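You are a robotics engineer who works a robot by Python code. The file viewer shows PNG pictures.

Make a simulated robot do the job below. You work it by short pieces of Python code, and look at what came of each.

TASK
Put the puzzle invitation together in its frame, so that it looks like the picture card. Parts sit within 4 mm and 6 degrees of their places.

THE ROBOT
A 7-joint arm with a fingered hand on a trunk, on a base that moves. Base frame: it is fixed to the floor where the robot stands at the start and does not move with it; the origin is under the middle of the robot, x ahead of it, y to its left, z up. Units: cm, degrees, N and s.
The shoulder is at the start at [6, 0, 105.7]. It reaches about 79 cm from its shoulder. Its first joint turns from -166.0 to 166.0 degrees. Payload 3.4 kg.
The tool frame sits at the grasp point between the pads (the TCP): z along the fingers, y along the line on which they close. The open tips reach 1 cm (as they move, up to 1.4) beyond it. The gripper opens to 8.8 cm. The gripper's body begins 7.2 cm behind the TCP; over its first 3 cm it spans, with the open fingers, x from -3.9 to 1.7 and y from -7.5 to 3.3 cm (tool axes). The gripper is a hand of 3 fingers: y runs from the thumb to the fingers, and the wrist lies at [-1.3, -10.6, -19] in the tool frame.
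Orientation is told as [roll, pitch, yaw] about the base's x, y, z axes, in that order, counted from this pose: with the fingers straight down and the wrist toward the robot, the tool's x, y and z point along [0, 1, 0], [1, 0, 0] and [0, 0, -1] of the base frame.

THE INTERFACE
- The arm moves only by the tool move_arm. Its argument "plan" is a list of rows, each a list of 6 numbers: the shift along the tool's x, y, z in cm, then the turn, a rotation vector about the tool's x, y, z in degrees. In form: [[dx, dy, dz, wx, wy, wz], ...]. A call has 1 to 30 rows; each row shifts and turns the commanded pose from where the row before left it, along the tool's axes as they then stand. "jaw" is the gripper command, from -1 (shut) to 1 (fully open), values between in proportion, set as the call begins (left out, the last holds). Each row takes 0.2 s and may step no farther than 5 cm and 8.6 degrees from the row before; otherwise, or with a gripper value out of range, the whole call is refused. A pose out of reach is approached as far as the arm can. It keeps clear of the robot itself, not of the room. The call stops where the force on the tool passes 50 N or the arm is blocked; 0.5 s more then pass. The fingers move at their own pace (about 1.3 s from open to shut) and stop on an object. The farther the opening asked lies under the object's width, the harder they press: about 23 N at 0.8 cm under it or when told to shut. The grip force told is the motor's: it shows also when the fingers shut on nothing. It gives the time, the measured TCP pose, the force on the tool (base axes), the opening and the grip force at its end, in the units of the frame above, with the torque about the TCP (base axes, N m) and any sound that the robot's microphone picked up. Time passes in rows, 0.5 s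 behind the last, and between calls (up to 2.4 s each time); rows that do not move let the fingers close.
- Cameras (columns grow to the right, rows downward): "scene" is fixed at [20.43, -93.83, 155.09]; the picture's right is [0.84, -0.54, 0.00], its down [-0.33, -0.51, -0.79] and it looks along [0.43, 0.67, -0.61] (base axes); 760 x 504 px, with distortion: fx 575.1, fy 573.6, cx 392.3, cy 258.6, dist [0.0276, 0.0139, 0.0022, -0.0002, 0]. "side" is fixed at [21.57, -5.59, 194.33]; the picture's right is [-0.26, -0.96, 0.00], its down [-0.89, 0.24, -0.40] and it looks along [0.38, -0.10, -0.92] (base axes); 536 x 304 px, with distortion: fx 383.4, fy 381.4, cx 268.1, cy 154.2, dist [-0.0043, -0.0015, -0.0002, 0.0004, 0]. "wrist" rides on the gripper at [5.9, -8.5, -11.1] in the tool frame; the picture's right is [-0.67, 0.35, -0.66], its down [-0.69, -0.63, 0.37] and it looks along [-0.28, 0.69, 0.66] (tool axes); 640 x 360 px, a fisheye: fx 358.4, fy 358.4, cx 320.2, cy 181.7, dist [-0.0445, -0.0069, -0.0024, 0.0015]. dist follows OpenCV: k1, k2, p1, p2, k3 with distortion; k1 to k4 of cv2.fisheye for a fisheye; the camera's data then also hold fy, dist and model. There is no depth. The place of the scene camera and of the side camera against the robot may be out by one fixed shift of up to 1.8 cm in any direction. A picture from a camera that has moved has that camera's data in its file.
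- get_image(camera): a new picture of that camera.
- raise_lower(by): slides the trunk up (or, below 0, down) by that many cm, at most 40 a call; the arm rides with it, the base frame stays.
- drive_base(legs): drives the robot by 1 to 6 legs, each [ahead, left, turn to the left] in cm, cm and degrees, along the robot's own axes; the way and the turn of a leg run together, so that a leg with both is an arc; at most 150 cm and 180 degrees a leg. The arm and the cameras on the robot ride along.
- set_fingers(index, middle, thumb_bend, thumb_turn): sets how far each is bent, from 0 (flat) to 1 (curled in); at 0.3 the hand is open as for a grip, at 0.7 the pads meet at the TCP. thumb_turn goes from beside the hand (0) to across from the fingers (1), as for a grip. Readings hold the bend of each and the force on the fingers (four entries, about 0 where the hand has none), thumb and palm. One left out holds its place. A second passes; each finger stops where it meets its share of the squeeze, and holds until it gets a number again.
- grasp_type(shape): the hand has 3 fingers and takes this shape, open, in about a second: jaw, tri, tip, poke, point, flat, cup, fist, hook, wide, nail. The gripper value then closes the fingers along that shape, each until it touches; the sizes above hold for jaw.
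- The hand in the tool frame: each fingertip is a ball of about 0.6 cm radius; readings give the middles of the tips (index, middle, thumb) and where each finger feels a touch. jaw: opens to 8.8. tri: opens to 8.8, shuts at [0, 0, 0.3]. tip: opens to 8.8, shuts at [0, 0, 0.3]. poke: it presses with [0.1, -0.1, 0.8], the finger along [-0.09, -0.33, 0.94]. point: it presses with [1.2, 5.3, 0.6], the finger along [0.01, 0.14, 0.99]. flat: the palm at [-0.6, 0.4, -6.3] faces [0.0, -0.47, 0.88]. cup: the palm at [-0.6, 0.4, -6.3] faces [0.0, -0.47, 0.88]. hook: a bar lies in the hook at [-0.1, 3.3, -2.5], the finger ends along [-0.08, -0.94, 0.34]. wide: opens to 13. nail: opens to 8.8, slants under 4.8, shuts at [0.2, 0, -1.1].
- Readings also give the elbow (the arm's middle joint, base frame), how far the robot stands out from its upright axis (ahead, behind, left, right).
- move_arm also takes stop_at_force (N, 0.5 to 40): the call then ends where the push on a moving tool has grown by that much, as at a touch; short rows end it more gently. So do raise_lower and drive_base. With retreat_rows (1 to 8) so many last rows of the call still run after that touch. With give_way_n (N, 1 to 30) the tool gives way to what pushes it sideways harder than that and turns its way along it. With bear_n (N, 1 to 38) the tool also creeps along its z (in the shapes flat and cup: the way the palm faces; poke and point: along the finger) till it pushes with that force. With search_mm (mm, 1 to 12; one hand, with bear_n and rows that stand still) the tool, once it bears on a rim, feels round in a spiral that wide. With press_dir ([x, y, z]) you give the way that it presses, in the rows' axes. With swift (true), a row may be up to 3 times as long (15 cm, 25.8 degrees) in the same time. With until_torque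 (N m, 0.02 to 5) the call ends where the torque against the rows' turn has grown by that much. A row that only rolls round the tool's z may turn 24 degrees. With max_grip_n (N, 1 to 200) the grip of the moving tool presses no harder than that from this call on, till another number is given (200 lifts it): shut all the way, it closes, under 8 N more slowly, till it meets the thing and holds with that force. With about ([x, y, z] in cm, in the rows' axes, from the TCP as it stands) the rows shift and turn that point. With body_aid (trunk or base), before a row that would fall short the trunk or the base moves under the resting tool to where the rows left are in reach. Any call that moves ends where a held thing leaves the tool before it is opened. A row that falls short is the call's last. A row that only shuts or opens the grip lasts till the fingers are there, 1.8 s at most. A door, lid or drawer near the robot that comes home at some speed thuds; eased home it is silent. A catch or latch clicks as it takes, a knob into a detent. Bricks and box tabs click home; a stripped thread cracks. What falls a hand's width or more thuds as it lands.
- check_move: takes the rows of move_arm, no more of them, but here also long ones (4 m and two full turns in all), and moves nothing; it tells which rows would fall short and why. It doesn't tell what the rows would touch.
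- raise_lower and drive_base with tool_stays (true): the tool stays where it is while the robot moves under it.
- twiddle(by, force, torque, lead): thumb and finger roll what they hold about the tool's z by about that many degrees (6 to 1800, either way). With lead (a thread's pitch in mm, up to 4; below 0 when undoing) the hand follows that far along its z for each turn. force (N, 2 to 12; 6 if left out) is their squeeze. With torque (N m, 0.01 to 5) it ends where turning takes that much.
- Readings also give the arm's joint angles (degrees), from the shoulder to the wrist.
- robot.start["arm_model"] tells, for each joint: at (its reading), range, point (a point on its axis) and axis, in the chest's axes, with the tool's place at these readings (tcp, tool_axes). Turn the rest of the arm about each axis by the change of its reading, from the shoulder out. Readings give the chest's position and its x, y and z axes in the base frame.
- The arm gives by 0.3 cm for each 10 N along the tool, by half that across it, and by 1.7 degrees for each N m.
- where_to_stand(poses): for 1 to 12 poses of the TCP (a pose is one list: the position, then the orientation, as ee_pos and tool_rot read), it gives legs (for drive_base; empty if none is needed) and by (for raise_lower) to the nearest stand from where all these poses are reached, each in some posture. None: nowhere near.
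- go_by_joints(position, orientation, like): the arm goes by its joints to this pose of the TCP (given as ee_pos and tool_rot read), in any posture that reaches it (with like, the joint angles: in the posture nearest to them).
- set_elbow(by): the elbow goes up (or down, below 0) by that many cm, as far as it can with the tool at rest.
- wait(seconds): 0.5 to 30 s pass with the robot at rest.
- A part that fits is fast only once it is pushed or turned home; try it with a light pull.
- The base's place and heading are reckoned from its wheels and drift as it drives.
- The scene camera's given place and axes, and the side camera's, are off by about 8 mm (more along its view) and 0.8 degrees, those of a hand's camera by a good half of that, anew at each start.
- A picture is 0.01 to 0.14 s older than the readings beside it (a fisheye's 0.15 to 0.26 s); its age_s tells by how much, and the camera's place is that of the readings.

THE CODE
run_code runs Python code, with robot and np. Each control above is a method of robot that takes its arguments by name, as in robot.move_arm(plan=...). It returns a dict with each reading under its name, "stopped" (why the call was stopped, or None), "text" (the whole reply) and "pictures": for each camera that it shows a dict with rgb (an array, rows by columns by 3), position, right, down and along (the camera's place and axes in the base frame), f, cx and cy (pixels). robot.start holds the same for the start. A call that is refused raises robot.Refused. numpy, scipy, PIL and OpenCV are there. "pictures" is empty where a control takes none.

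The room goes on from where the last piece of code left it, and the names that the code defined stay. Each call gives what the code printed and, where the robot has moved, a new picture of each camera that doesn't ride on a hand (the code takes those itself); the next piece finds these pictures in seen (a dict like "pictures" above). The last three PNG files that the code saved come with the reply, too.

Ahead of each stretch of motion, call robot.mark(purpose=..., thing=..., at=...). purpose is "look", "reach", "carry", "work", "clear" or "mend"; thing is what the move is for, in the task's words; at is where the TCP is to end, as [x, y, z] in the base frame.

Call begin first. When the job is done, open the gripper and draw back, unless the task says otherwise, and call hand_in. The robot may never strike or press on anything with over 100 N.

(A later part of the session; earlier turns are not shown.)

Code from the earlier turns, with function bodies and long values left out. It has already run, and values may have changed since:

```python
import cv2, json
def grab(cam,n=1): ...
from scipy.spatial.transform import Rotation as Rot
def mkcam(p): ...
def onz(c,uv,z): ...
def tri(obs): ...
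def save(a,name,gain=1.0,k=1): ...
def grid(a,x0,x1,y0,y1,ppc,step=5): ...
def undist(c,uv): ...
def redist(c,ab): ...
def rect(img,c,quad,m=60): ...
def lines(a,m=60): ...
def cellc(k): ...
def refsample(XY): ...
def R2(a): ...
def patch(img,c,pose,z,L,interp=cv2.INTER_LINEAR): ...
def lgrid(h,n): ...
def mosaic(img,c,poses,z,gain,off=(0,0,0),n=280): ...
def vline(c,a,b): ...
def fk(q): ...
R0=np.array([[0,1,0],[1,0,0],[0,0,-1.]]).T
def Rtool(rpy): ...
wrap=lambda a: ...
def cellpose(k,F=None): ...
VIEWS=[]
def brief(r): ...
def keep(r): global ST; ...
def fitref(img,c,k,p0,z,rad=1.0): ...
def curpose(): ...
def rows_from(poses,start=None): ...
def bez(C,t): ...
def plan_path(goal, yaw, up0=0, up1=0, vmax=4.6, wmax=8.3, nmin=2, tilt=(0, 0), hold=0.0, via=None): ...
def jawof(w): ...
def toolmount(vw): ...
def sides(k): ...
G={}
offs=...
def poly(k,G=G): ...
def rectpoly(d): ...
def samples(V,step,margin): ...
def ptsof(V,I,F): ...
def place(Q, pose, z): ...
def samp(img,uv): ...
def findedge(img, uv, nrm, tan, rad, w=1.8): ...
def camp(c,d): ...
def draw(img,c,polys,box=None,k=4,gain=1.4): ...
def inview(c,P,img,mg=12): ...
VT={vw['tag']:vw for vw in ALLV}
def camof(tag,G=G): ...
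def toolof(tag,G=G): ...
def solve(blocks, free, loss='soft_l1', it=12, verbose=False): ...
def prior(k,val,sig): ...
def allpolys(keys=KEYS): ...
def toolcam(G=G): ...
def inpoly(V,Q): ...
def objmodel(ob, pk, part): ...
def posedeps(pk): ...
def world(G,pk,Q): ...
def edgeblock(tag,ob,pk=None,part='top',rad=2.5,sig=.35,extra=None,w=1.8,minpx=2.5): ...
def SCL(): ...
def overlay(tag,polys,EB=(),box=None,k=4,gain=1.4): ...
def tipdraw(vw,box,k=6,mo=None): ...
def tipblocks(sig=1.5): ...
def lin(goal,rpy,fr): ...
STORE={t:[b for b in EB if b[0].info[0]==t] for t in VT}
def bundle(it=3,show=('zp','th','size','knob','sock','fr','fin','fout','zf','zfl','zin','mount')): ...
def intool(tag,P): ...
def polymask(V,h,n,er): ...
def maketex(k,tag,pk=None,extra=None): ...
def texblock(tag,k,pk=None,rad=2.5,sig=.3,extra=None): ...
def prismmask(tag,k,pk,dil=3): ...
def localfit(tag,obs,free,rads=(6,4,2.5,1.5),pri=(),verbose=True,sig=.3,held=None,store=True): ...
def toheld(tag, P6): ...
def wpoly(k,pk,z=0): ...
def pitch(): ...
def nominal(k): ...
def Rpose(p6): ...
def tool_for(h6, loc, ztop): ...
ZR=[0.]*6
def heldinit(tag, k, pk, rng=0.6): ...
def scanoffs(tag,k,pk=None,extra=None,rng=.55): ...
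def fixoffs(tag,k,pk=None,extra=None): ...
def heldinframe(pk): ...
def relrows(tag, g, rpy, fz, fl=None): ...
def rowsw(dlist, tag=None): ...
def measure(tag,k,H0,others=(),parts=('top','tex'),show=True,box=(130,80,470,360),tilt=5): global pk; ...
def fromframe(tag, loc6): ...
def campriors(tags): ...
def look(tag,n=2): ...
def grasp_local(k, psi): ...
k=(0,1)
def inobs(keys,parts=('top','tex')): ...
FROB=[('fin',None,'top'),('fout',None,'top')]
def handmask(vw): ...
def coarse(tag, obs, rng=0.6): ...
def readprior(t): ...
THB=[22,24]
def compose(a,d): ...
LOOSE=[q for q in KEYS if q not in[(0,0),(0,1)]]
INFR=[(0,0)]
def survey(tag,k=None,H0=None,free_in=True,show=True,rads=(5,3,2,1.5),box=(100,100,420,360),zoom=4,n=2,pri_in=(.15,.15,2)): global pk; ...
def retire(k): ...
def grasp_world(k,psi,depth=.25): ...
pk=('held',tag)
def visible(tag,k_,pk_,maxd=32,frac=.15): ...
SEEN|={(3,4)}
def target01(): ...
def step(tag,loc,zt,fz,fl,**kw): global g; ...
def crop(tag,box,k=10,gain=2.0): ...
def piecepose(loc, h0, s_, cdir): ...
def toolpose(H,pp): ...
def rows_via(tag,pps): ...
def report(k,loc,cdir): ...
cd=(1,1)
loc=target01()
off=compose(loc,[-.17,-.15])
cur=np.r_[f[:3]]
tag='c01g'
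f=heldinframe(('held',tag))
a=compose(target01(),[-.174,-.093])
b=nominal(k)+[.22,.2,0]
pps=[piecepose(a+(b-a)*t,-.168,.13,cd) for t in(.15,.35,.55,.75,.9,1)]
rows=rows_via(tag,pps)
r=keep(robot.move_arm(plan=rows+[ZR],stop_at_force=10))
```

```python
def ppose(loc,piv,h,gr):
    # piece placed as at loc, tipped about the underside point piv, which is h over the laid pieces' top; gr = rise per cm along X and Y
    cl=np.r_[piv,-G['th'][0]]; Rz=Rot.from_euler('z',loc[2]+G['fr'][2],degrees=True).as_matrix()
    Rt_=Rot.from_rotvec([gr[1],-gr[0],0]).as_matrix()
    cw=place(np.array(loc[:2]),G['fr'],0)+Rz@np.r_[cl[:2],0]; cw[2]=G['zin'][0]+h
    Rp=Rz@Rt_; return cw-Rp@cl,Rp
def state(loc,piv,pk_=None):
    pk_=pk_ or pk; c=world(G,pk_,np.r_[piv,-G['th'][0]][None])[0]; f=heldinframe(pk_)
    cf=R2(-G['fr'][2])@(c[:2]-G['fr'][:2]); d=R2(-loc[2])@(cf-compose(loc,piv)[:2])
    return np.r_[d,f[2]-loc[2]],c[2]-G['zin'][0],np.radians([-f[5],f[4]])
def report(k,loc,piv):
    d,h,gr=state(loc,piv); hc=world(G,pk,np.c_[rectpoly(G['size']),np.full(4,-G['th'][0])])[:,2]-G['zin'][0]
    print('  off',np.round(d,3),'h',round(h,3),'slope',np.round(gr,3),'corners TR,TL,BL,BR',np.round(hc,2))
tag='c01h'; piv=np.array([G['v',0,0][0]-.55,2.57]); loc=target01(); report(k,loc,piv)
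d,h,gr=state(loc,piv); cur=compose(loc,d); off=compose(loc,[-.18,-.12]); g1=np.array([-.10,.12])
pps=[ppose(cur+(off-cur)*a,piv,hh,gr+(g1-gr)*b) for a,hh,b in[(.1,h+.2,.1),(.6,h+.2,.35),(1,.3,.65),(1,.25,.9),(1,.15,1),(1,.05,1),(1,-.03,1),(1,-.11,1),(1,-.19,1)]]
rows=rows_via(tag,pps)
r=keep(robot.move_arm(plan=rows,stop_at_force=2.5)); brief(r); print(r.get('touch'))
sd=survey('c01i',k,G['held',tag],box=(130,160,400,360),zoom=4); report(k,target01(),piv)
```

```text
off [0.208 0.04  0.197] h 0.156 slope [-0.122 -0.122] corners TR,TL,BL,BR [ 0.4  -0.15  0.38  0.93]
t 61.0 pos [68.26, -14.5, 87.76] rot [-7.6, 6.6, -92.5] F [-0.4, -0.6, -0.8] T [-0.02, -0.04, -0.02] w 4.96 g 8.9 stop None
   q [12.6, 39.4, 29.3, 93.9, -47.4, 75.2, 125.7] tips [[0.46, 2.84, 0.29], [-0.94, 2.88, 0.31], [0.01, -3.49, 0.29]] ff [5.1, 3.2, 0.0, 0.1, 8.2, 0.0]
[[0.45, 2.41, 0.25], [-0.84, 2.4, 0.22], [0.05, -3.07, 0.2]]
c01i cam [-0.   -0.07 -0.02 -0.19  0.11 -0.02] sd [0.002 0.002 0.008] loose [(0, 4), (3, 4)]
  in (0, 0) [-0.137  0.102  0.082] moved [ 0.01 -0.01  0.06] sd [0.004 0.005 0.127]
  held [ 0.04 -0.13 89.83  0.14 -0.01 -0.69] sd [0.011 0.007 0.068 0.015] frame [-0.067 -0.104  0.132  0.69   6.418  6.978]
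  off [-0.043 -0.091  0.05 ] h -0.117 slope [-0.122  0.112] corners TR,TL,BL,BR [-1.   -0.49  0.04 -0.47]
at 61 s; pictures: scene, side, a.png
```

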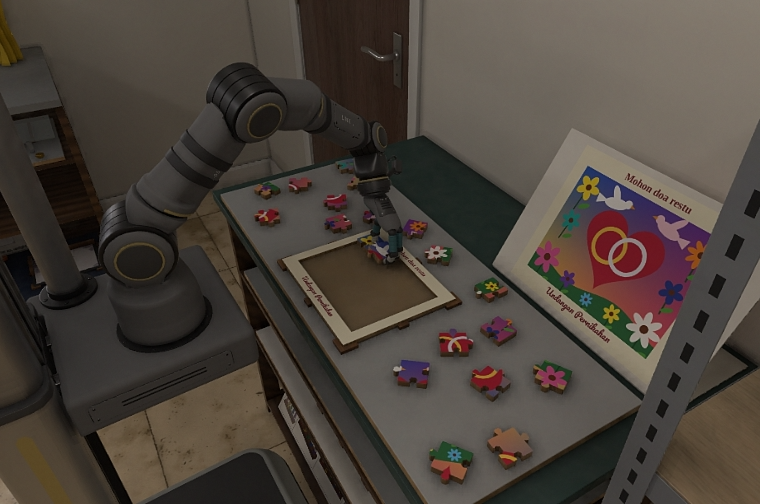

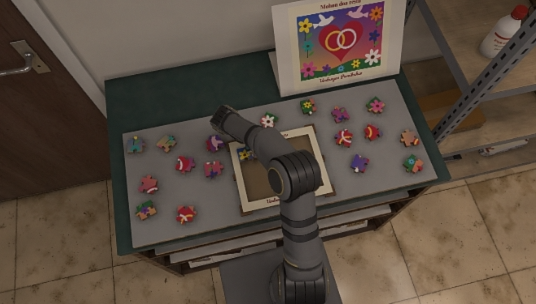

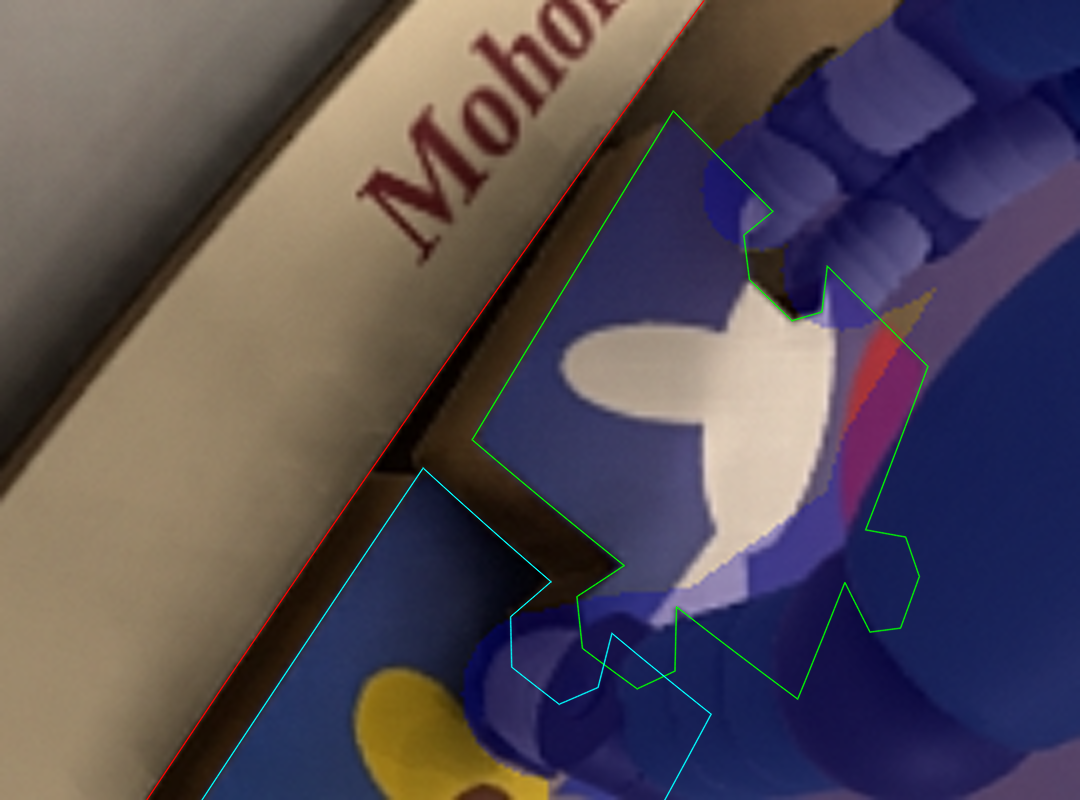

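```python
tag='c01i'; loc=target01(); d,h,gr=state(loc,piv); cur=compose(loc,d); b=nominal(k)+[.1,.1,0]; g2=np.array([-.03,.10])
pps=[ppose(cur+(b-cur)*a,piv,h+(-.27-h)*hh,gr+(g2-gr)*bb) for a,hh,bb in[(.2,.5,.1),(.5,.9,.3),(.8,1,.6),(1,1,.85),(1,1,1)]]
r=keep(robot.move_arm(plan=rows_via(tag,pps),stop_at_force=6)); brief(r); print(r.get('touch'))
sd=survey('c01j',k,G['held',tag],box=(130,160,400,360),zoom=4,rads=(7,5,3,2,1.5)); report(k,target01(),piv)
```

```text
t 62.5 pos [68.45, -14.46, 87.63] rot [-2.2, 6.5, -91.7] F [-1.6, -0.8, 4.4] T [0.15, 0.01, 0.05] w 4.84 g 8.6 stop None
   q [12.3, 36.5, 28.7, 98.5, -49.5, 69.8, 130.6] tips [[0.46, 2.84, 0.29], [-0.94, 2.88, 0.31], [-0.11, -3.58, 0.21]] ff [5.4, 3.3, 0.1, 0.0, 12.3, 0.0]
[[0.54, 2.37, 0.29], [-1.01, 2.4, 0.3], [0.05, -3.41, 0.42]]
c01j cam [-0.01 -0.02 -0.01 -0.19  0.17 -0.04] sd [0.002 0.002 0.009] loose [(0, 4), (3, 4)]
  in (0, 0) [-0.068  0.095  0.634] moved [ 0.07 -0.01  0.55] sd [0.004 0.005 0.13 ]
  held [ 0.06 -0.16 90.43  0.16  0.67  0.39] sd [0.011 0.007 0.071 0.014] frame [ 0.074 -0.023  1.048  0.607  6.966  2.691]
  off [0.03  0.    0.414] h -0.228 slope [-0.047  0.122] corners TR,TL,BL,BR [-0.95 -0.4  -0.19 -0.74]
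at 63 s; pictures: scene, side, a.png
```

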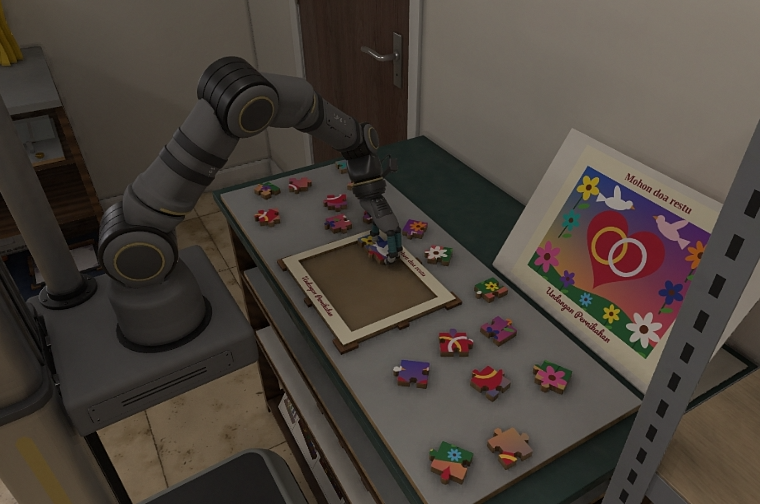

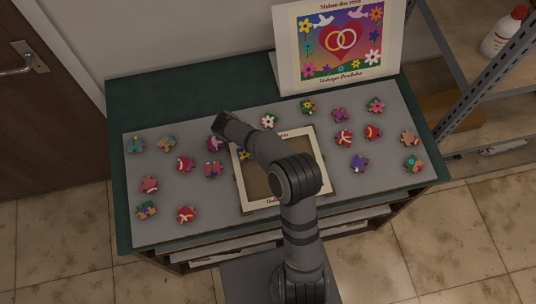

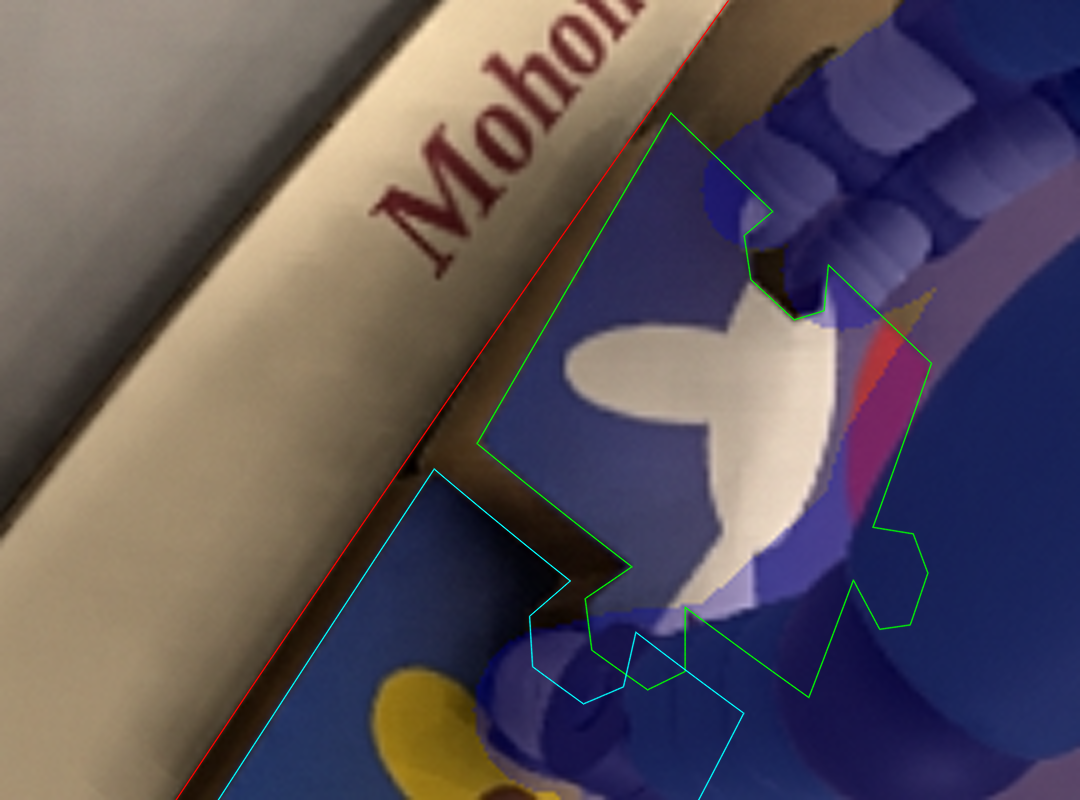

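```python
R,p=toolof('c01j'); robot.mark(purpose='clear',thing='puzzle piece (white bird)',at=(p+[0,0,2.2]).tolist())
e=Rot.from_matrix(R@R0.T).as_euler('xyz',degrees=True)
rows=relrows('c01j',p+[0,0,2.2],[0,0,e[2]],[.02,.04,.06,.25,.65,1],[0,0,0,.2,.6,1])
r=keep(robot.move_arm(plan=rows,jaw=jawof(6.6))); brief(r)
def settle(tag,k,box=(100,130,400,360),zoom=4):
    # free 6-DOF fit of a piece that was let go
    look(tag); ins=[q for q in INFR if q!=k and visible(tag,q,('in',q),45)]
    localfit(tag,FROB+inobs(ins)+[(q,q,'top') for q in LOOSE if q in SEEN and q!=k and visible(tag,q,q)],[],rads=(7,4,2),verbose=False,store=False)
    n_=nominal(k); sd=survey(tag,k,fromframe(tag,[n_[0],n_[1],0,G['zin'][0]]),rads=(8,5,3,2,1.5),box=box,zoom=zoom)
    hc=world(G,pk,np.c_[rectpoly(G['size']),np.zeros(4)])[:,2]-G['zin'][0]; print('  top corners over laid level',np.round(hc,2))
    return hc
hc=settle('r01',k)
```

```text
t 65.8 pos [68.6, -14.31, 89.89] rot [0.2, -0.1, -92.0] F [0.6, 0.7, -0.7] T [-0.01, 0.0, 0.04] w 6.58 g 0.0 stop None
   q [8.2, 34.4, 27.2, 98.7, -52.5, 74.4, 134.9] tips [[0.39, 3.88, 0.28], [-0.96, 3.91, 0.37], [-0.07, -4.03, 0.22]] ff [0.0, 0.1, 0.0, 0.0, 0.0, 0.0]
r01 cam [-0.06 -0.11 -0.21  0.56  0.23  0.03] sd [0.003 0.003 0.008] loose [(0, 4), (3, 3), (3, 4)]
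  in (0, 0) [ 0.048  0.11  -0.182] moved [ 0.12  0.02 -0.82] sd [0.004 0.005 0.161]
  held [-0.03 -0.37 89.3  -2.48 -0.24 -0.04] sd [0.01  0.007 0.06  0.016] frame [-0.007  0.111 -0.616  0.018  0.24  -0.01 ]
  top corners over laid level [0.01 0.03 0.03 0.01]
at 66 s; pictures: scene, side, a.png
```

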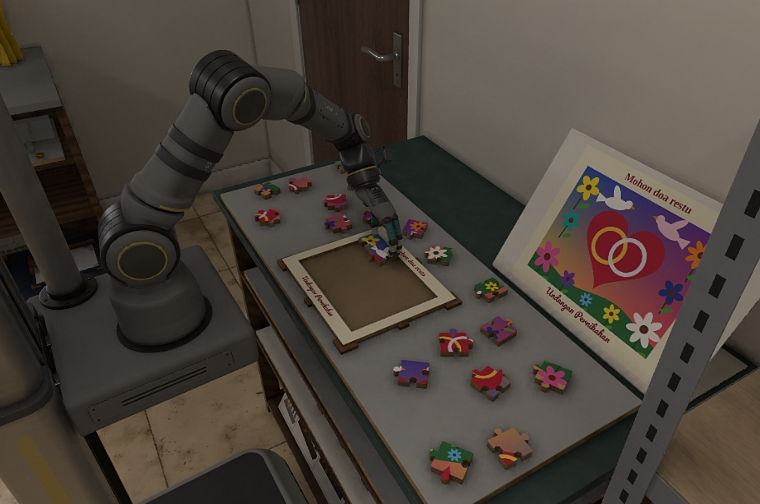

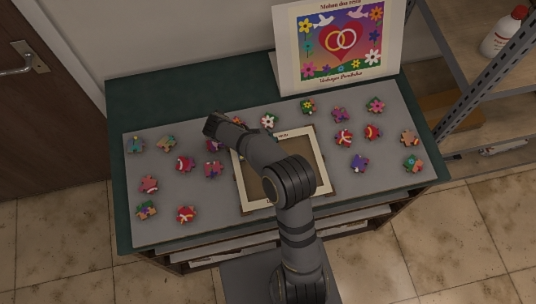

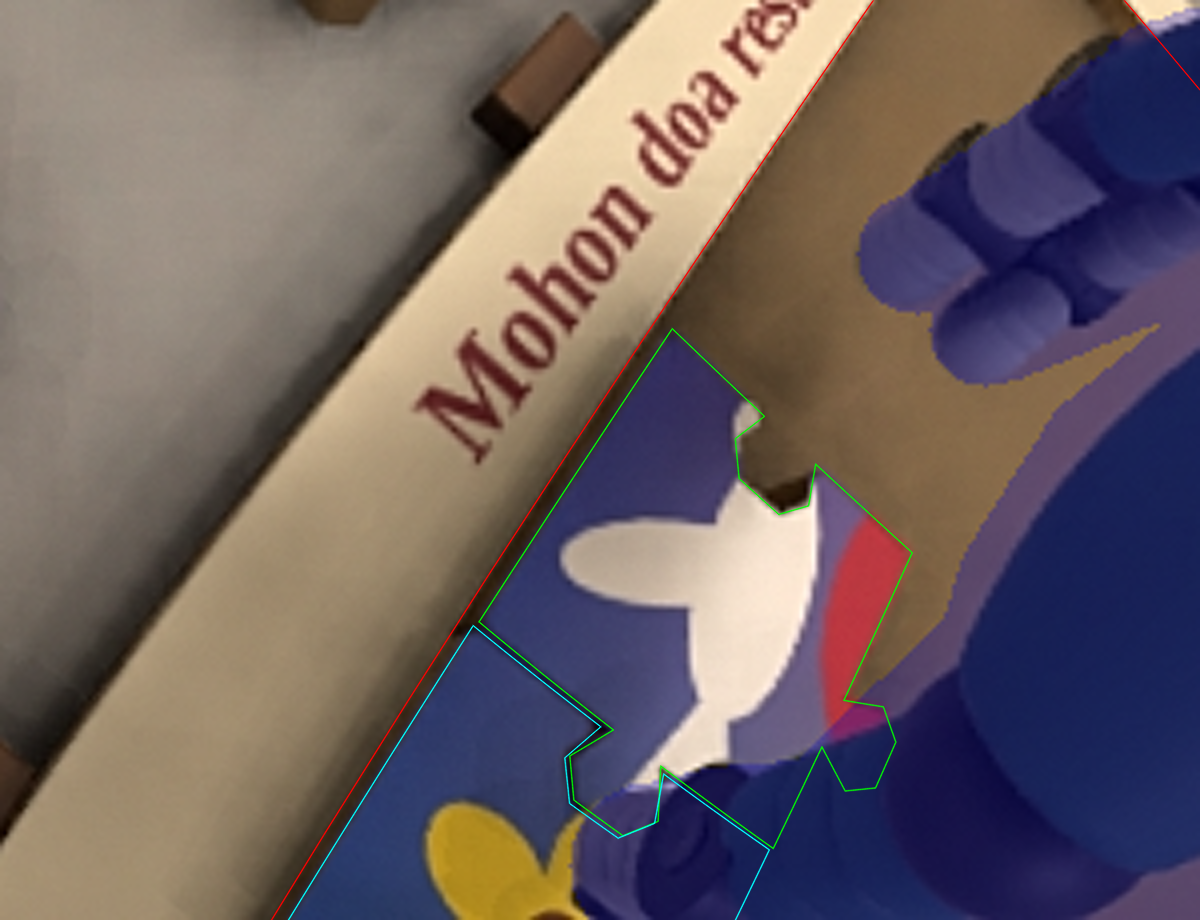

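```python
def laid(k):
    f=heldinframe(pk); G['in',k]=f[:3].copy()
    if k not in INFR: INFR.append(k)
    if k in LOOSE: LOOSE.remove(k)
laid((0,1))
def look(tag,n=2):
    global THB
    assert tag not in VT
    THB=[22,24] if ST['grip_force']>2 else [36,42]
    grab('wrist',1); p=grab('wrist',n); v=dict(tag=tag,img=p['rgb'],cam=mkcam(p),st=ST); VIEWS.append(v); VT[tag]=v; G['cam',tag]=readprior(tag); v['hm']=handmask(v); return v
def grasp_local(k,psi,side=1):
    S={nm:(np.array(n,float),np.array(t,float),sg,e) for nm,n,t,sg,e in sides(k)}
    fs,ts={0:('T','B'),90:('L','R'),-90:('R','L'),180:('B','T')}[psi]
    y=R2(psi)@[1,0]; x=R2(psi)@[0,1]; h=abs(y)@G['size']/2
    def off(sd): return (abs(S[sd][1])@x)*G[S[sd][3]][0] if S[sd][2] else None
    assert S[fs][2]<=0,'fingers on knob'
    yt=-h-(.95 if S[ts][2]>0 else 0); yf=h; xt=off(ts); xf=off(fs); xf=None if xf is None else xf+.22
    if S[ts][2]<0:
        assert xf is None; xt=xt+side*1.1
    if xt is None and xf is None: xt=xf=.1
    elif xt is None: xt=xf
    elif xf is None: xf=xt
    dyaw=.5*np.degrees(np.arctan2(xf-xt,yf-yt))
    return x*(xt+xf)/2+y*((yt+yf)/2+.2),psi+dyaw,yf-yt
def grasp_world(k,psi,depth=.25,side=1):
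    q,a,w=grasp_local(k,psi,side); p=place(q,G[k],G['zp'][0]-depth+.27); return p,wrap(G[k][2]+a),w
def clearance(k,g,yaw,w):
    # free room round the open fingertips
    R=Rtool([0,0,yaw]); out=[]
    obst=[wpoly(q,q)[:,:2] for q in LOOSE if q!=k]+[place(rectpoly(G['fout']+1.7),G['fr'],0)[:,:2]]
    for t in[(.5,w/2+.6,0),(-.95,w/2+.6,0),(0,-w/2-.7,0)]:
        c=(g+R@t)[:2]; out.append(min(np.linalg.norm(ptsof(V,*samples(V,.1,0))[0]-c,axis=1).min() for V in obst)-.6)
    return np.round(out,2)
NAME={(0,2):'purple sky',(0,3):'pink bird',(0,4):'orange flower',(1,0):'teal flower top',(1,1):'heart upper left',(1,2):'rings upper',(1,3):'heart upper right',(1,4):'blue flower top',(2,0):'teal flower stem',(2,1):'gold ring lower left',(2,2):'rings lower',(2,3):'white ring lower right',(2,4):'blue flower stem',(3,0):'pink flower',(3,1):'violet flower',(3,2):'light blue flower',(3,3):'small yellow flower',(3,4):'white flower'}
def thing(k): return 'puzzle piece (%s)'%NAME[k]
def tg(k,s_): 
    t='%s%d%d'%(s_,*k); i=0
    while t+'_%d'%i in VT: i+=1
    return t+'_%d'%i
def reach(k,psi,side=1,yawadd=0,up=3,via=None,purpose='reach',dry=False):
    g,yaw,w=grasp_world(k,psi,side=side); yaw+=yawadd; h=g+[0,0,2.6]
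    rows=plan_path(h,yaw,up,up+1,via=via,wmax=8.5); rows=(rows+[ZR])[:30]
    print('to',np.round(h,2),round(yaw,1),'rows',len(rows),'room',clearance(k,g,yaw,w+1.4))
    c=robot.check_move(plan=rows)['text']
    if 'every row' not in c or dry: print(c); return False
    robot.mark(purpose=purpose,thing=thing(k),at=h.tolist())
    r=keep(robot.move_arm(plan=rows,jaw=jawof(w+1.4))); brief(r); return r['stopped'] is None
def fitloose(tag,k,first=True):
    lo=[q for q in LOOSE if visible(tag,q,q,30,.3) or q==k]; ins=[q for q in INFR if visible(tag,q,('in',q),30,.3)]
    obs=[(q,q,'top') for q in lo]+FROB
    if first: print('coarse',coarse(tag,obs,.45))
    pri=[prior(q,G[q],[.03,.03,.3] if q in SEEN else [.12,.12,1.2]) for q in lo]
    localfit(tag,obs,lo,rads=(5,3,2) if first else (5,3),pri=pri,verbose=False)
    if first:
        o=fixoffs(tag,k); print('offsets',o)
    eg=[e for _,_,_,sg,e in sides(k) if sg]
    sd=localfit(tag,obs+[(k,k,'bot')]+([(k,k,'tex')] if not first else []),lo+eg,rads=(2,1.5),pri=pri+[prior(e,G[e],[.05]) for e in eg])
    for e in eg: offs[e]=float(G[e][0])
    print('cam',np.round(G['cam',tag]-readprior(tag),2),'piece',np.round(G[k],2),'with',lo)
    SEEN.update(q for q in lo if sd[q][2]<.5)
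def hoverfit(k):
    tag=tg(k,'h'); look(tag); fitloose(tag,k); print('tex',maketex(k,tag))
    save(overlay(tag,allpolys([q for q in LOOSE if visible(tag,q,q,30,.3) or q==k]),STORE[tag],(100,120,400,360),3),'a.png'); return tag
k=(0,2)
if reach(k,-90): tag=hoverfit(k)
```

```text
to [ 56.22 -42.58  89.21] -40.2 rows 10 room [3.45 4.43 6.36]
t 68.3 pos [56.02, -42.59, 88.98] rot [-0.1, -0.3, -40.2] F [0.0, -0.3, 0.0] T [0.02, 0.0, -0.03] w 6.8 g 0.0 stop None
   q [73.7, 14.4, 27.2, 129.4, -46.2, 1.4, 36.6] tips [[0.53, 3.95, 0.26], [-0.94, 4.02, 0.24], [0.04, -4.06, 0.24]] ff [0.0, 0.0, 0.0, 0.0, 0.0, 0.0]
coarse [ 4.81  0.05 -0.05]
offsets {('h', 0, 2): (-0.14, -0.15, 2.1), ('v', 0, 2): (0.08, 0.03, 2.01)}
rms 0.5516770833005125 n 712 it 3
cam [ 0.02 -0.07 -0.01  0.35 -0.18  0.04] piece [ 56.27 -42.96  49.03] with [(0, 2), (1, 1), (1, 2), (1, 4)]
tex 34
at 68 s; pictures: scene, side, a.png
```

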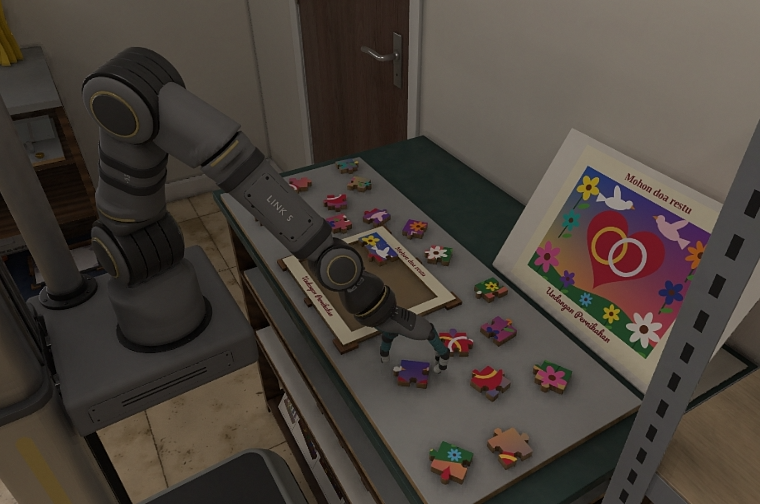

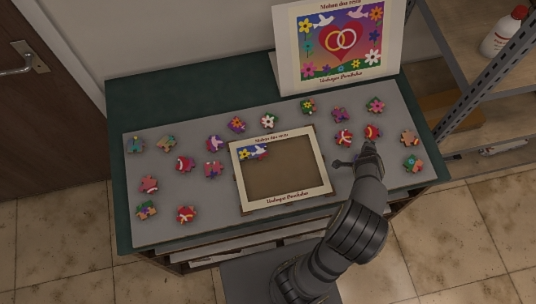

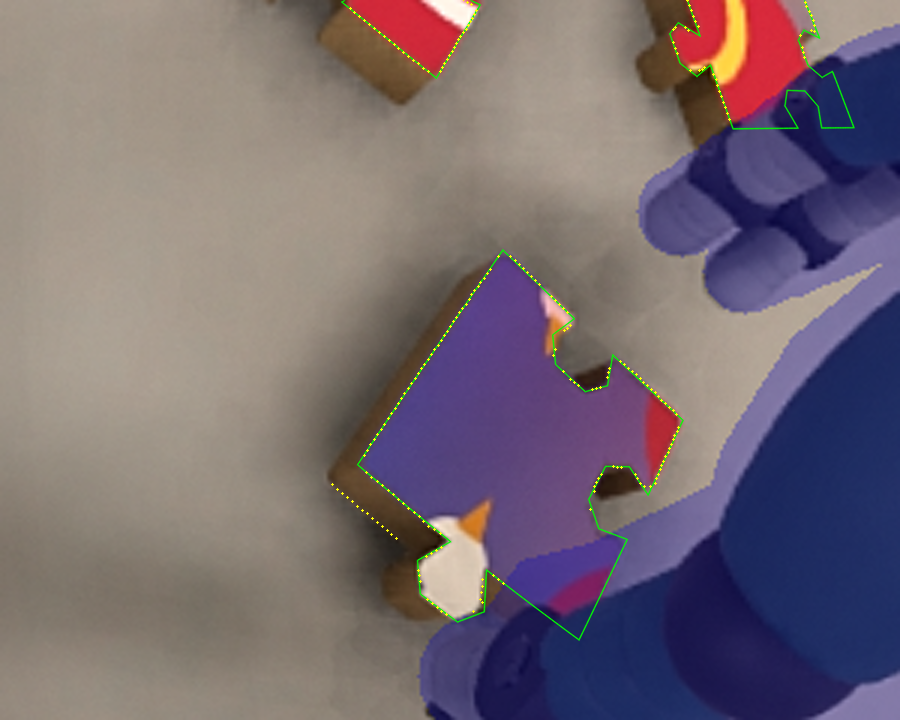

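```python
def grip(k,psi,tag,side=1,yawadd=0,depth=.27,force=8.5):
    global pk,HG
    g,yaw,w=grasp_world(k,psi,depth,side); yaw+=yawadd
    robot.mark(purpose='reach',thing=thing(k),at=g.tolist())
    r=keep(robot.move_arm(plan=relrows(tag,g+[0,0,.06],[0,0,yaw],[.25,.6,.88,1],[.5,.9,1,1]))); brief(r)
    if r['stopped']: return False
    tag=tg(k,'p'); look(tag); lo=[q for q in LOOSE if (q in SEEN and visible(tag,q,q,30,.3)) or q==k]
    localfit(tag,[(q,q,'top') for q in lo]+[(k,k,'tex'),(k,k,'bot')],[],rads=(6,3,1.5),verbose=False)
    R,p=toolof(tag); e=(g-p)@R; print('to go',np.round(e,3))
    if np.abs(e).max()>.45: return False
    r=keep(robot.move_arm(plan=[[float(e[0])*.8,float(e[1])*.5,float(e[2]),0,0,0]]+[ZR]*4,jaw=-1,max_grip_n=force)); brief(r); print('  touch',r.get('touch'))
    tag=tg(k,'g'); v=look(tag); pk=('held',tag); G[pk]=toheld(tag,np.r_[G[k],G['zp']]); lo.remove(k)
    localfit(tag,[(q,q,'top') for q in lo]+[(k,pk,'top'),(k,pk,'tex'),(k,pk,'bot')],[pk],held=(k,pk),rads=(9,6,4,2.5,1.5),pri=[prior(pk,G[pk],[.5,.5,5,.1,2,2])],store=False)
    HG=G[pk].copy(); dep=np.array(r['fingertips'])[:,2]+HG[3]; print('held',np.round(HG,2),'depth',np.round(dep,2))
    save(overlay(tag,[(wpoly(k,pk),(0,255,0))],(),(200,160,400,360),3),'a.png')
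    return dep.mean()>.17 and r['width']>w-1.0
ok=grip(k,-90,tag); print(ok)
```

```text
t 69.6 pos [56.31, -42.57, 86.79] rot [-0.5, 0.1, -40.0] F [-0.1, -1.2, 0.6] T [0.0, 0.01, -0.04] w 6.8 g 0.1 stop None
   q [51.8, 17.0, 4.9, 129.3, -42.6, -3.9, 35.7] tips [[0.53, 3.95, 0.26], [-0.94, 4.02, 0.24], [0.04, -4.06, 0.24]] ff [0.0, 0.0, 0.0, 0.0, 0.1, 0.0]
to go [-0.082  0.036  0.248]
t 71.7 pos [56.14, -42.49, 86.64] rot [-0.6, 0.2, -40.1] F [0.2, 0.3, -0.8] T [-0.01, -0.01, -0.02] w 4.98 g 8.6 stop None
   q [50.4, 17.3, 3.4, 129.4, -41.9, -4.5, 35.2] tips [[0.55, 3.1, 0.31], [-0.86, 3.15, 0.32], [0.01, -3.22, 0.14]] ff [5.8, 2.8, 0.1, 0.0, 8.5, 0.0]
  touch [[0.49, 2.69, 0.31], [-0.84, 2.71, 0.26], [0.0, -2.73, 0.22]]
rms 0.5752095691953546 n 453 it 2
held [ 0.39 -0.15 89.75  0.13 -0.6  -0.37] depth [0.44 0.45 0.27]
True
at 72 s; pictures: scene, side, a.png
```

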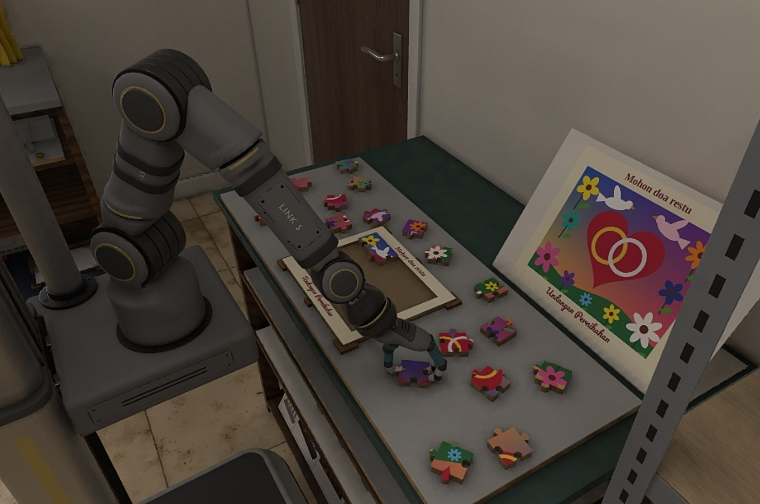

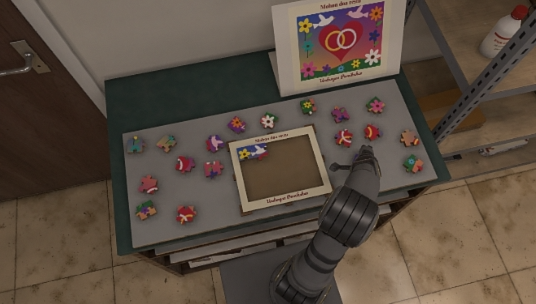

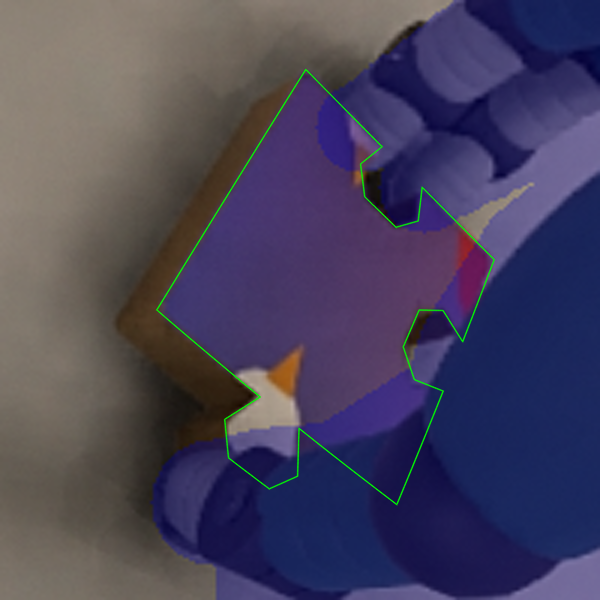

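```python
GAP=.045
def target(k):
    r_,c_=k; P=[];A=[]; st=G['size']+GAP
    for q,d in(((r_,c_-1),[0,-st[1]]),((r_-1,c_),[-st[0],0])):
        if q in INFR:
            d=np.array(d); P.append(compose(G['in',q],d/2)[:2]+d/2); A.append(G['in',q][2])
    a=.5*np.mean(A); p=np.mean(P,0)
    return np.r_[p,a]
def pivot(k):
    r_,c_=k; h=G['size']/2
    if c_>0:
        o=G['v',r_,c_-1][0]
        return np.array([o-.55,h[1]+.3]) if r_%2==0 else np.array([o+.6,h[1]-.45])
    o=G['h',r_-1,c_][0]; return np.array([h[0]+.3,o-.55])
def carry(k,gr,hp,off=(-.12,-.1),up=(7,5),yawadd=0,via=None,dry=False,purpose='carry'):
    loc=compose(target(k),off); p,R=toolpose(HG,ppose(loc,pivot(k),hp,gr)); rpy=Rot.from_matrix(R@R0.T).as_euler('xyz',degrees=True)
    rows=plan_path(p,rpy[2]+yawadd,*up,tilt=rpy[:2],wmax=8.3,via=via); rows=(rows+[ZR])[:30]
    print('to',np.round(p,2),np.round(rpy,1),'rows',len(rows),np.linalg.norm(np.array(rows)[:,3:],axis=1).max().round(2))
    c=robot.check_move(plan=rows)['text']
    if 'every row' not in c or dry: print(c); return False
    robot.mark(purpose=purpose,thing=thing(k),at=p.tolist())
    r=keep(robot.move_arm(plan=rows)); brief(r); return r['stopped'] is None
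def survey(tag,k=None,H0=None,show=True,rads=(6,4,2.5,1.5),box=(110,140,400,360),zoom=3,n=2,pri_in=(.05,.05,.5),free_in=True):
    global pk
    if tag not in VT: look(tag,n)
    lo=[q for q in LOOSE if q in SEEN and q!=k and visible(tag,q,q,30,.25)]; ins=[q for q in INFR if q!=k and visible(tag,q,('in',q),45)]
    base=FROB+[(q,q,'top') for q in lo]; held=None; free=[]; pri=[]
    if k is not None:
        pk=('held',tag); G[pk]=np.array(H0,float); held=(k,pk)
    localfit(tag,base+inobs(ins),[],rads=(7,4),held=held,verbose=False,store=False)
    obs=base+inobs(ins)
    if k is not None: obs+=[(k,pk,'top'),(k,pk,'tex'),(k,pk,'bot')][:3 if BOT else 2]; free+=[pk]; pri+=[prior(pk,G[pk],[.4,.4,4,.3,3,3])]
    old={q:G['in',q].copy() for q in ins}; f0=G['fr'].copy()
    if lo: free+=['fr']; pri+=[prior('fr',f0,[.02,.02,.04])]
    free+=[('in',q) for q in ins]; pri+=[prior(('in',q),G['in',q],pri_in) for q in ins]
    sd=localfit(tag,obs,free,rads=rads,held=held,pri=pri,store=False,verbose=False)
    B=[b for b in(edgeblock(tag,ob,p_,pt,rad=1.5,extra=prismmask(tag,*held) if held else None) for ob,p_,pt in base) if b]
    res=np.concatenate([b[0](G) for b in B]) if B else np.zeros(1); FB[tag]=B
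    print(tag,'cam',np.round(G['cam',tag]-readprior(tag),2),'fr moved',np.round(G['fr']-f0,3),'res %.2f'%np.sqrt(np.mean(np.minimum(res**2,4))))
    print('  '+'  '.join('%s %s%s'%(q,np.round(G['in',q]-nominal(q),2),'*' if np.abs(G['in',q]-old[q])[:2].max()>.04 else '') for q in ins))
    if k is not None: print('  held',np.round(G[pk],2),'sd',np.round(sd[pk][:4],3))
    if show: save(overlay(tag,([(wpoly(k,pk),(0,255,0))] if k is not None else [])+[(wpoly(q,('in',q)),(0,255,255)) for q in ins]+[(place(rectpoly(G['fin']),G['fr'],G['zf'][0]),(255,0,0))],(),box,zoom),'a.png')
    return sd
FB={}; BOT=True
def check(k,s_,H0=None,**kw):
    H0=G[pk].copy() if H0 is None else H0
    tag=tg(k,s_); survey(tag,k,H0,**kw); report(k,target(k),pivot(k)); return tag
g1=np.array([-.10,.12])
if carry(k,g1,.65): tag=check(k,'c',HG,rads=(9,6,4,2.5,1.5))
```

```text
to [ 68.15 -18.83  88.54] [ -6.1   7.5 -92.5] rows 10 7.74
t 74.3 pos [68.28, -18.87, 88.64] rot [-5.8, 7.6, -92.3] F [-0.8, 0.2, 0.4] T [0.04, 0.03, 0.0] w 5.0 g 8.2 stop None
   q [-2.0, 32.1, 2.3, 97.5, -33.6, 63.6, 112.9] tips [[0.51, 3.11, 0.44], [-0.86, 3.15, 0.32], [0.0, -3.13, 0.16]] ff [5.0, 2.9, 0.0, 0.0, 7.8, 0.0]
c02_0 cam [-0.05  0.04 -0.   -0.04 -0.21  0.08] fr moved [0.046 0.004 0.131] res 0.93
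  (0, 1) [-0.02  0.15 -0.5 ]*
  held [ 0.38 -0.1  88.55  0.13  0.34 -0.55] sd [0.01  0.005 0.071 0.013]
  off [-0.014 -0.154 -0.804] h 0.834 slope [-0.09   0.137] corners TR,TL,BL,BR [-0.06  0.55  0.95  0.33]
at 74 s; pictures: scene, side, a.png
```

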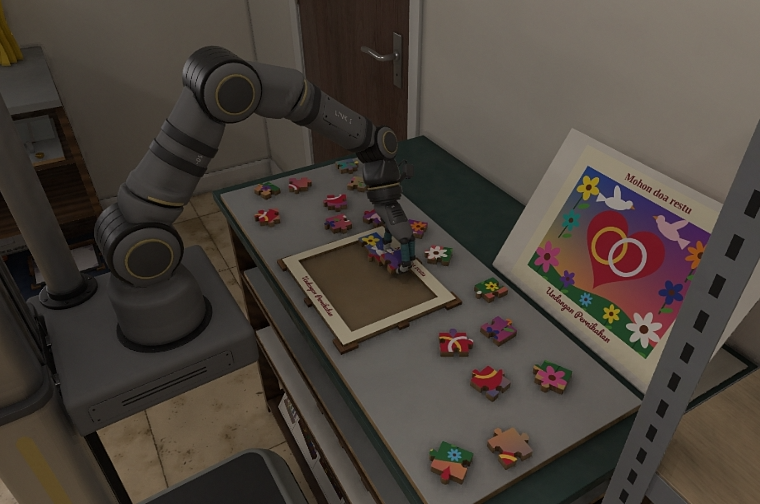

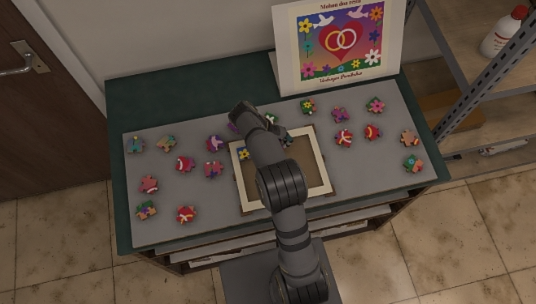

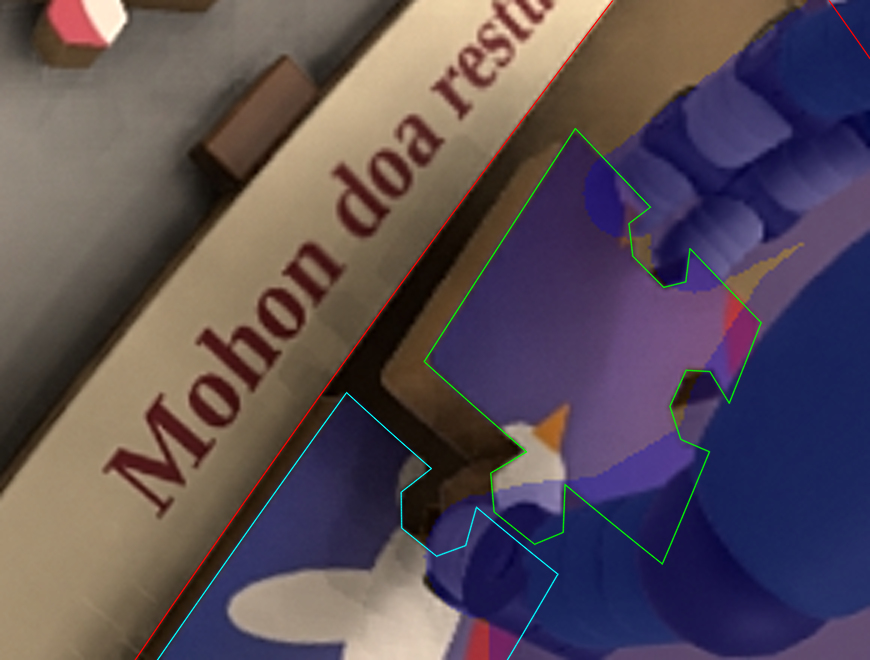

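```python
def glide(tag,k,off,h1,gr1,fl,fz,fg=None,purpose='work',**kw):
    loc=target(k); piv=pivot(k); d,h,gr=state(loc,piv,('held',tag)); cur=compose(loc,d); b=compose(loc,off); fg=fl if fg is None else fg; gr1=np.array(gr1)
    pps=[ppose(cur+(b-cur)*a,piv,h+(h1-h)*z,gr+(gr1-gr)*c) for a,z,c in zip(fl,fz,fg)]
    robot.mark(purpose=purpose,thing=thing(k),at=toolpose(G['held',tag],pps[-1])[0].tolist())
    r=keep(robot.move_arm(plan=rows_via(tag,pps),**kw)); brief(r); return r
r=glide(tag,k,(-.08,-.06),-.18,g1,[.6,1,1,1,1,1],[.25,.5,.7,.82,.92,1],stop_at_force=3)
tag=check(k,'d')
```

```text
t 76.0 pos [68.21, -18.73, 87.81] rot [-6.3, 6.8, -91.3] F [-0.1, 0.9, 2.2] T [0.02, 0.01, -0.01] w 5.0 g 8.2 stop stopped in row 6: the force on the tool changed by as much as was asked; the commanded pose now lies on the row's line, as far along as the tool got
   q [-2.8, 33.2, 2.1, 97.6, -34.7, 63.2, 113.3] tips [[0.51, 3.11, 0.44], [-0.86, 3.15, 0.32], [0.0, -3.13, 0.16]] ff [5.1, 2.6, 0.0, 0.0, 8.0, 0.0]
d02_0 cam [-0.01 -0.1   0.05 -0.12 -0.16  0.19] fr moved [ 0.01  -0.007  0.106] res 0.93
  (0, 1) [-0.02  0.12 -0.49]
  held [ 0.39 -0.14 89.6   0.17  1.    0.41] sd [0.011 0.006 0.076 0.014]
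  off [-0.183 -0.134  1.364] h 0.118 slope [-0.114  0.135] corners TR,TL,BL,BR [-0.83 -0.22  0.27 -0.34]
at 76 s; pictures: scene, side, a.png
```

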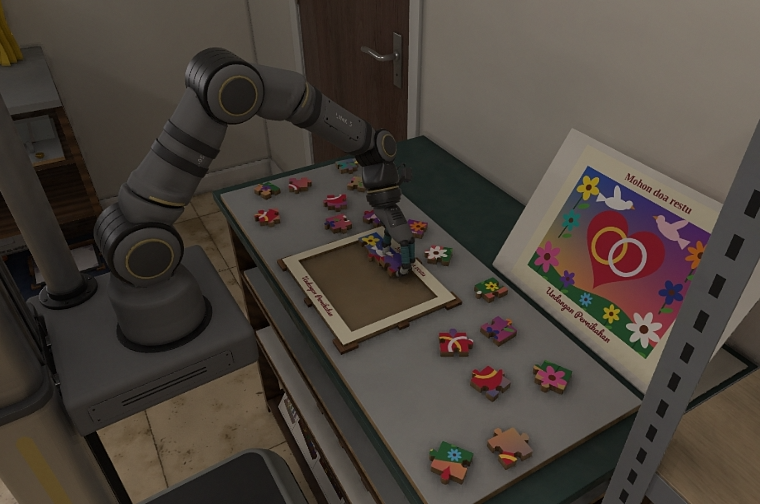

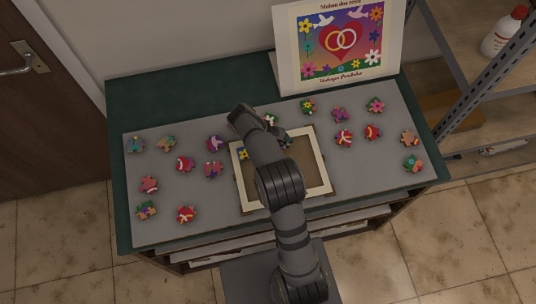

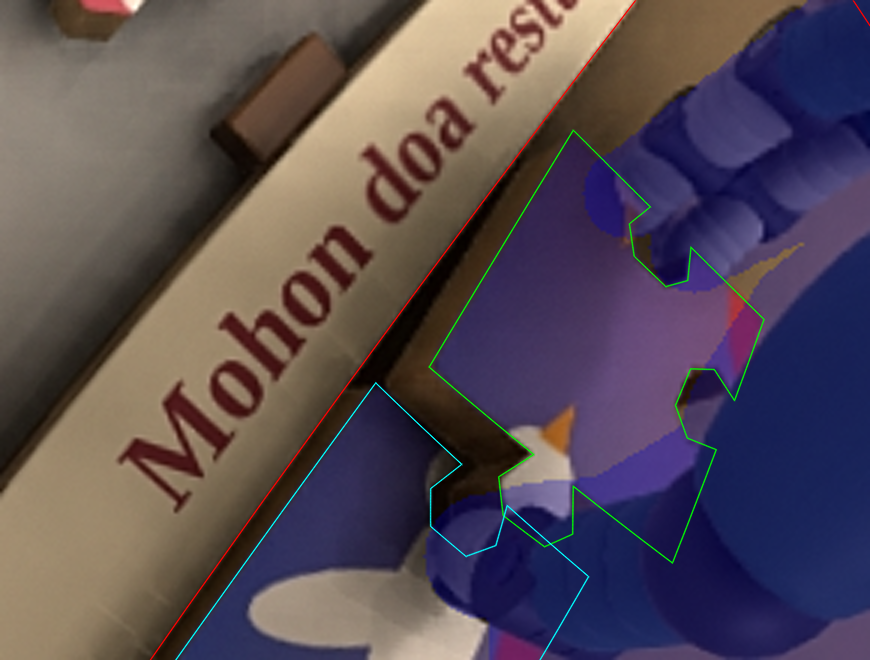

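```python
r=glide(tag,k,(.06,.06),-.22,(-.05,.11),[.2,.45,.7,.9,1,1,1],[.15,.25,.35,.5,.7,.9,1],[0,0,0,.2,.5,.8,1],stop_at_force=7)
tag=check(k,'e')
```

```text
t 77.8 pos [68.32, -18.82, 87.83] rot [-2.7, 5.4, -91.9] F [-0.7, -1.3, 4.3] T [0.12, 0.03, 0.04] w 5.03 g 9.0 stop None
   q [-4.6, 32.1, 0.9, 100.1, -36.7, 60.6, 118.5] tips [[0.48, 3.15, 0.46], [-0.86, 3.15, 0.32], [0.0, -3.13, 0.16]] ff [5.6, 3.4, 0.0, 0.1, 8.8, 0.0]
e02_0 cam [-0.07  0.04 -0.1   0.22  0.18  0.39] fr moved [ 0.005 -0.013  0.093] res 0.91
  (0, 1) [ 0.05  0.17 -0.17]*
  held [ 0.14  0.1  89.68  0.7   1.6  -2.24] sd [0.015 0.009 0.108 0.02 ]
  off [ 0.198  0.104 -0.035] h 0.416 slope [-0.012  0.125] corners TR,TL,BL,BR [-0.22  0.35  0.4  -0.17]
at 78 s; pictures: scene, side, a.png
```

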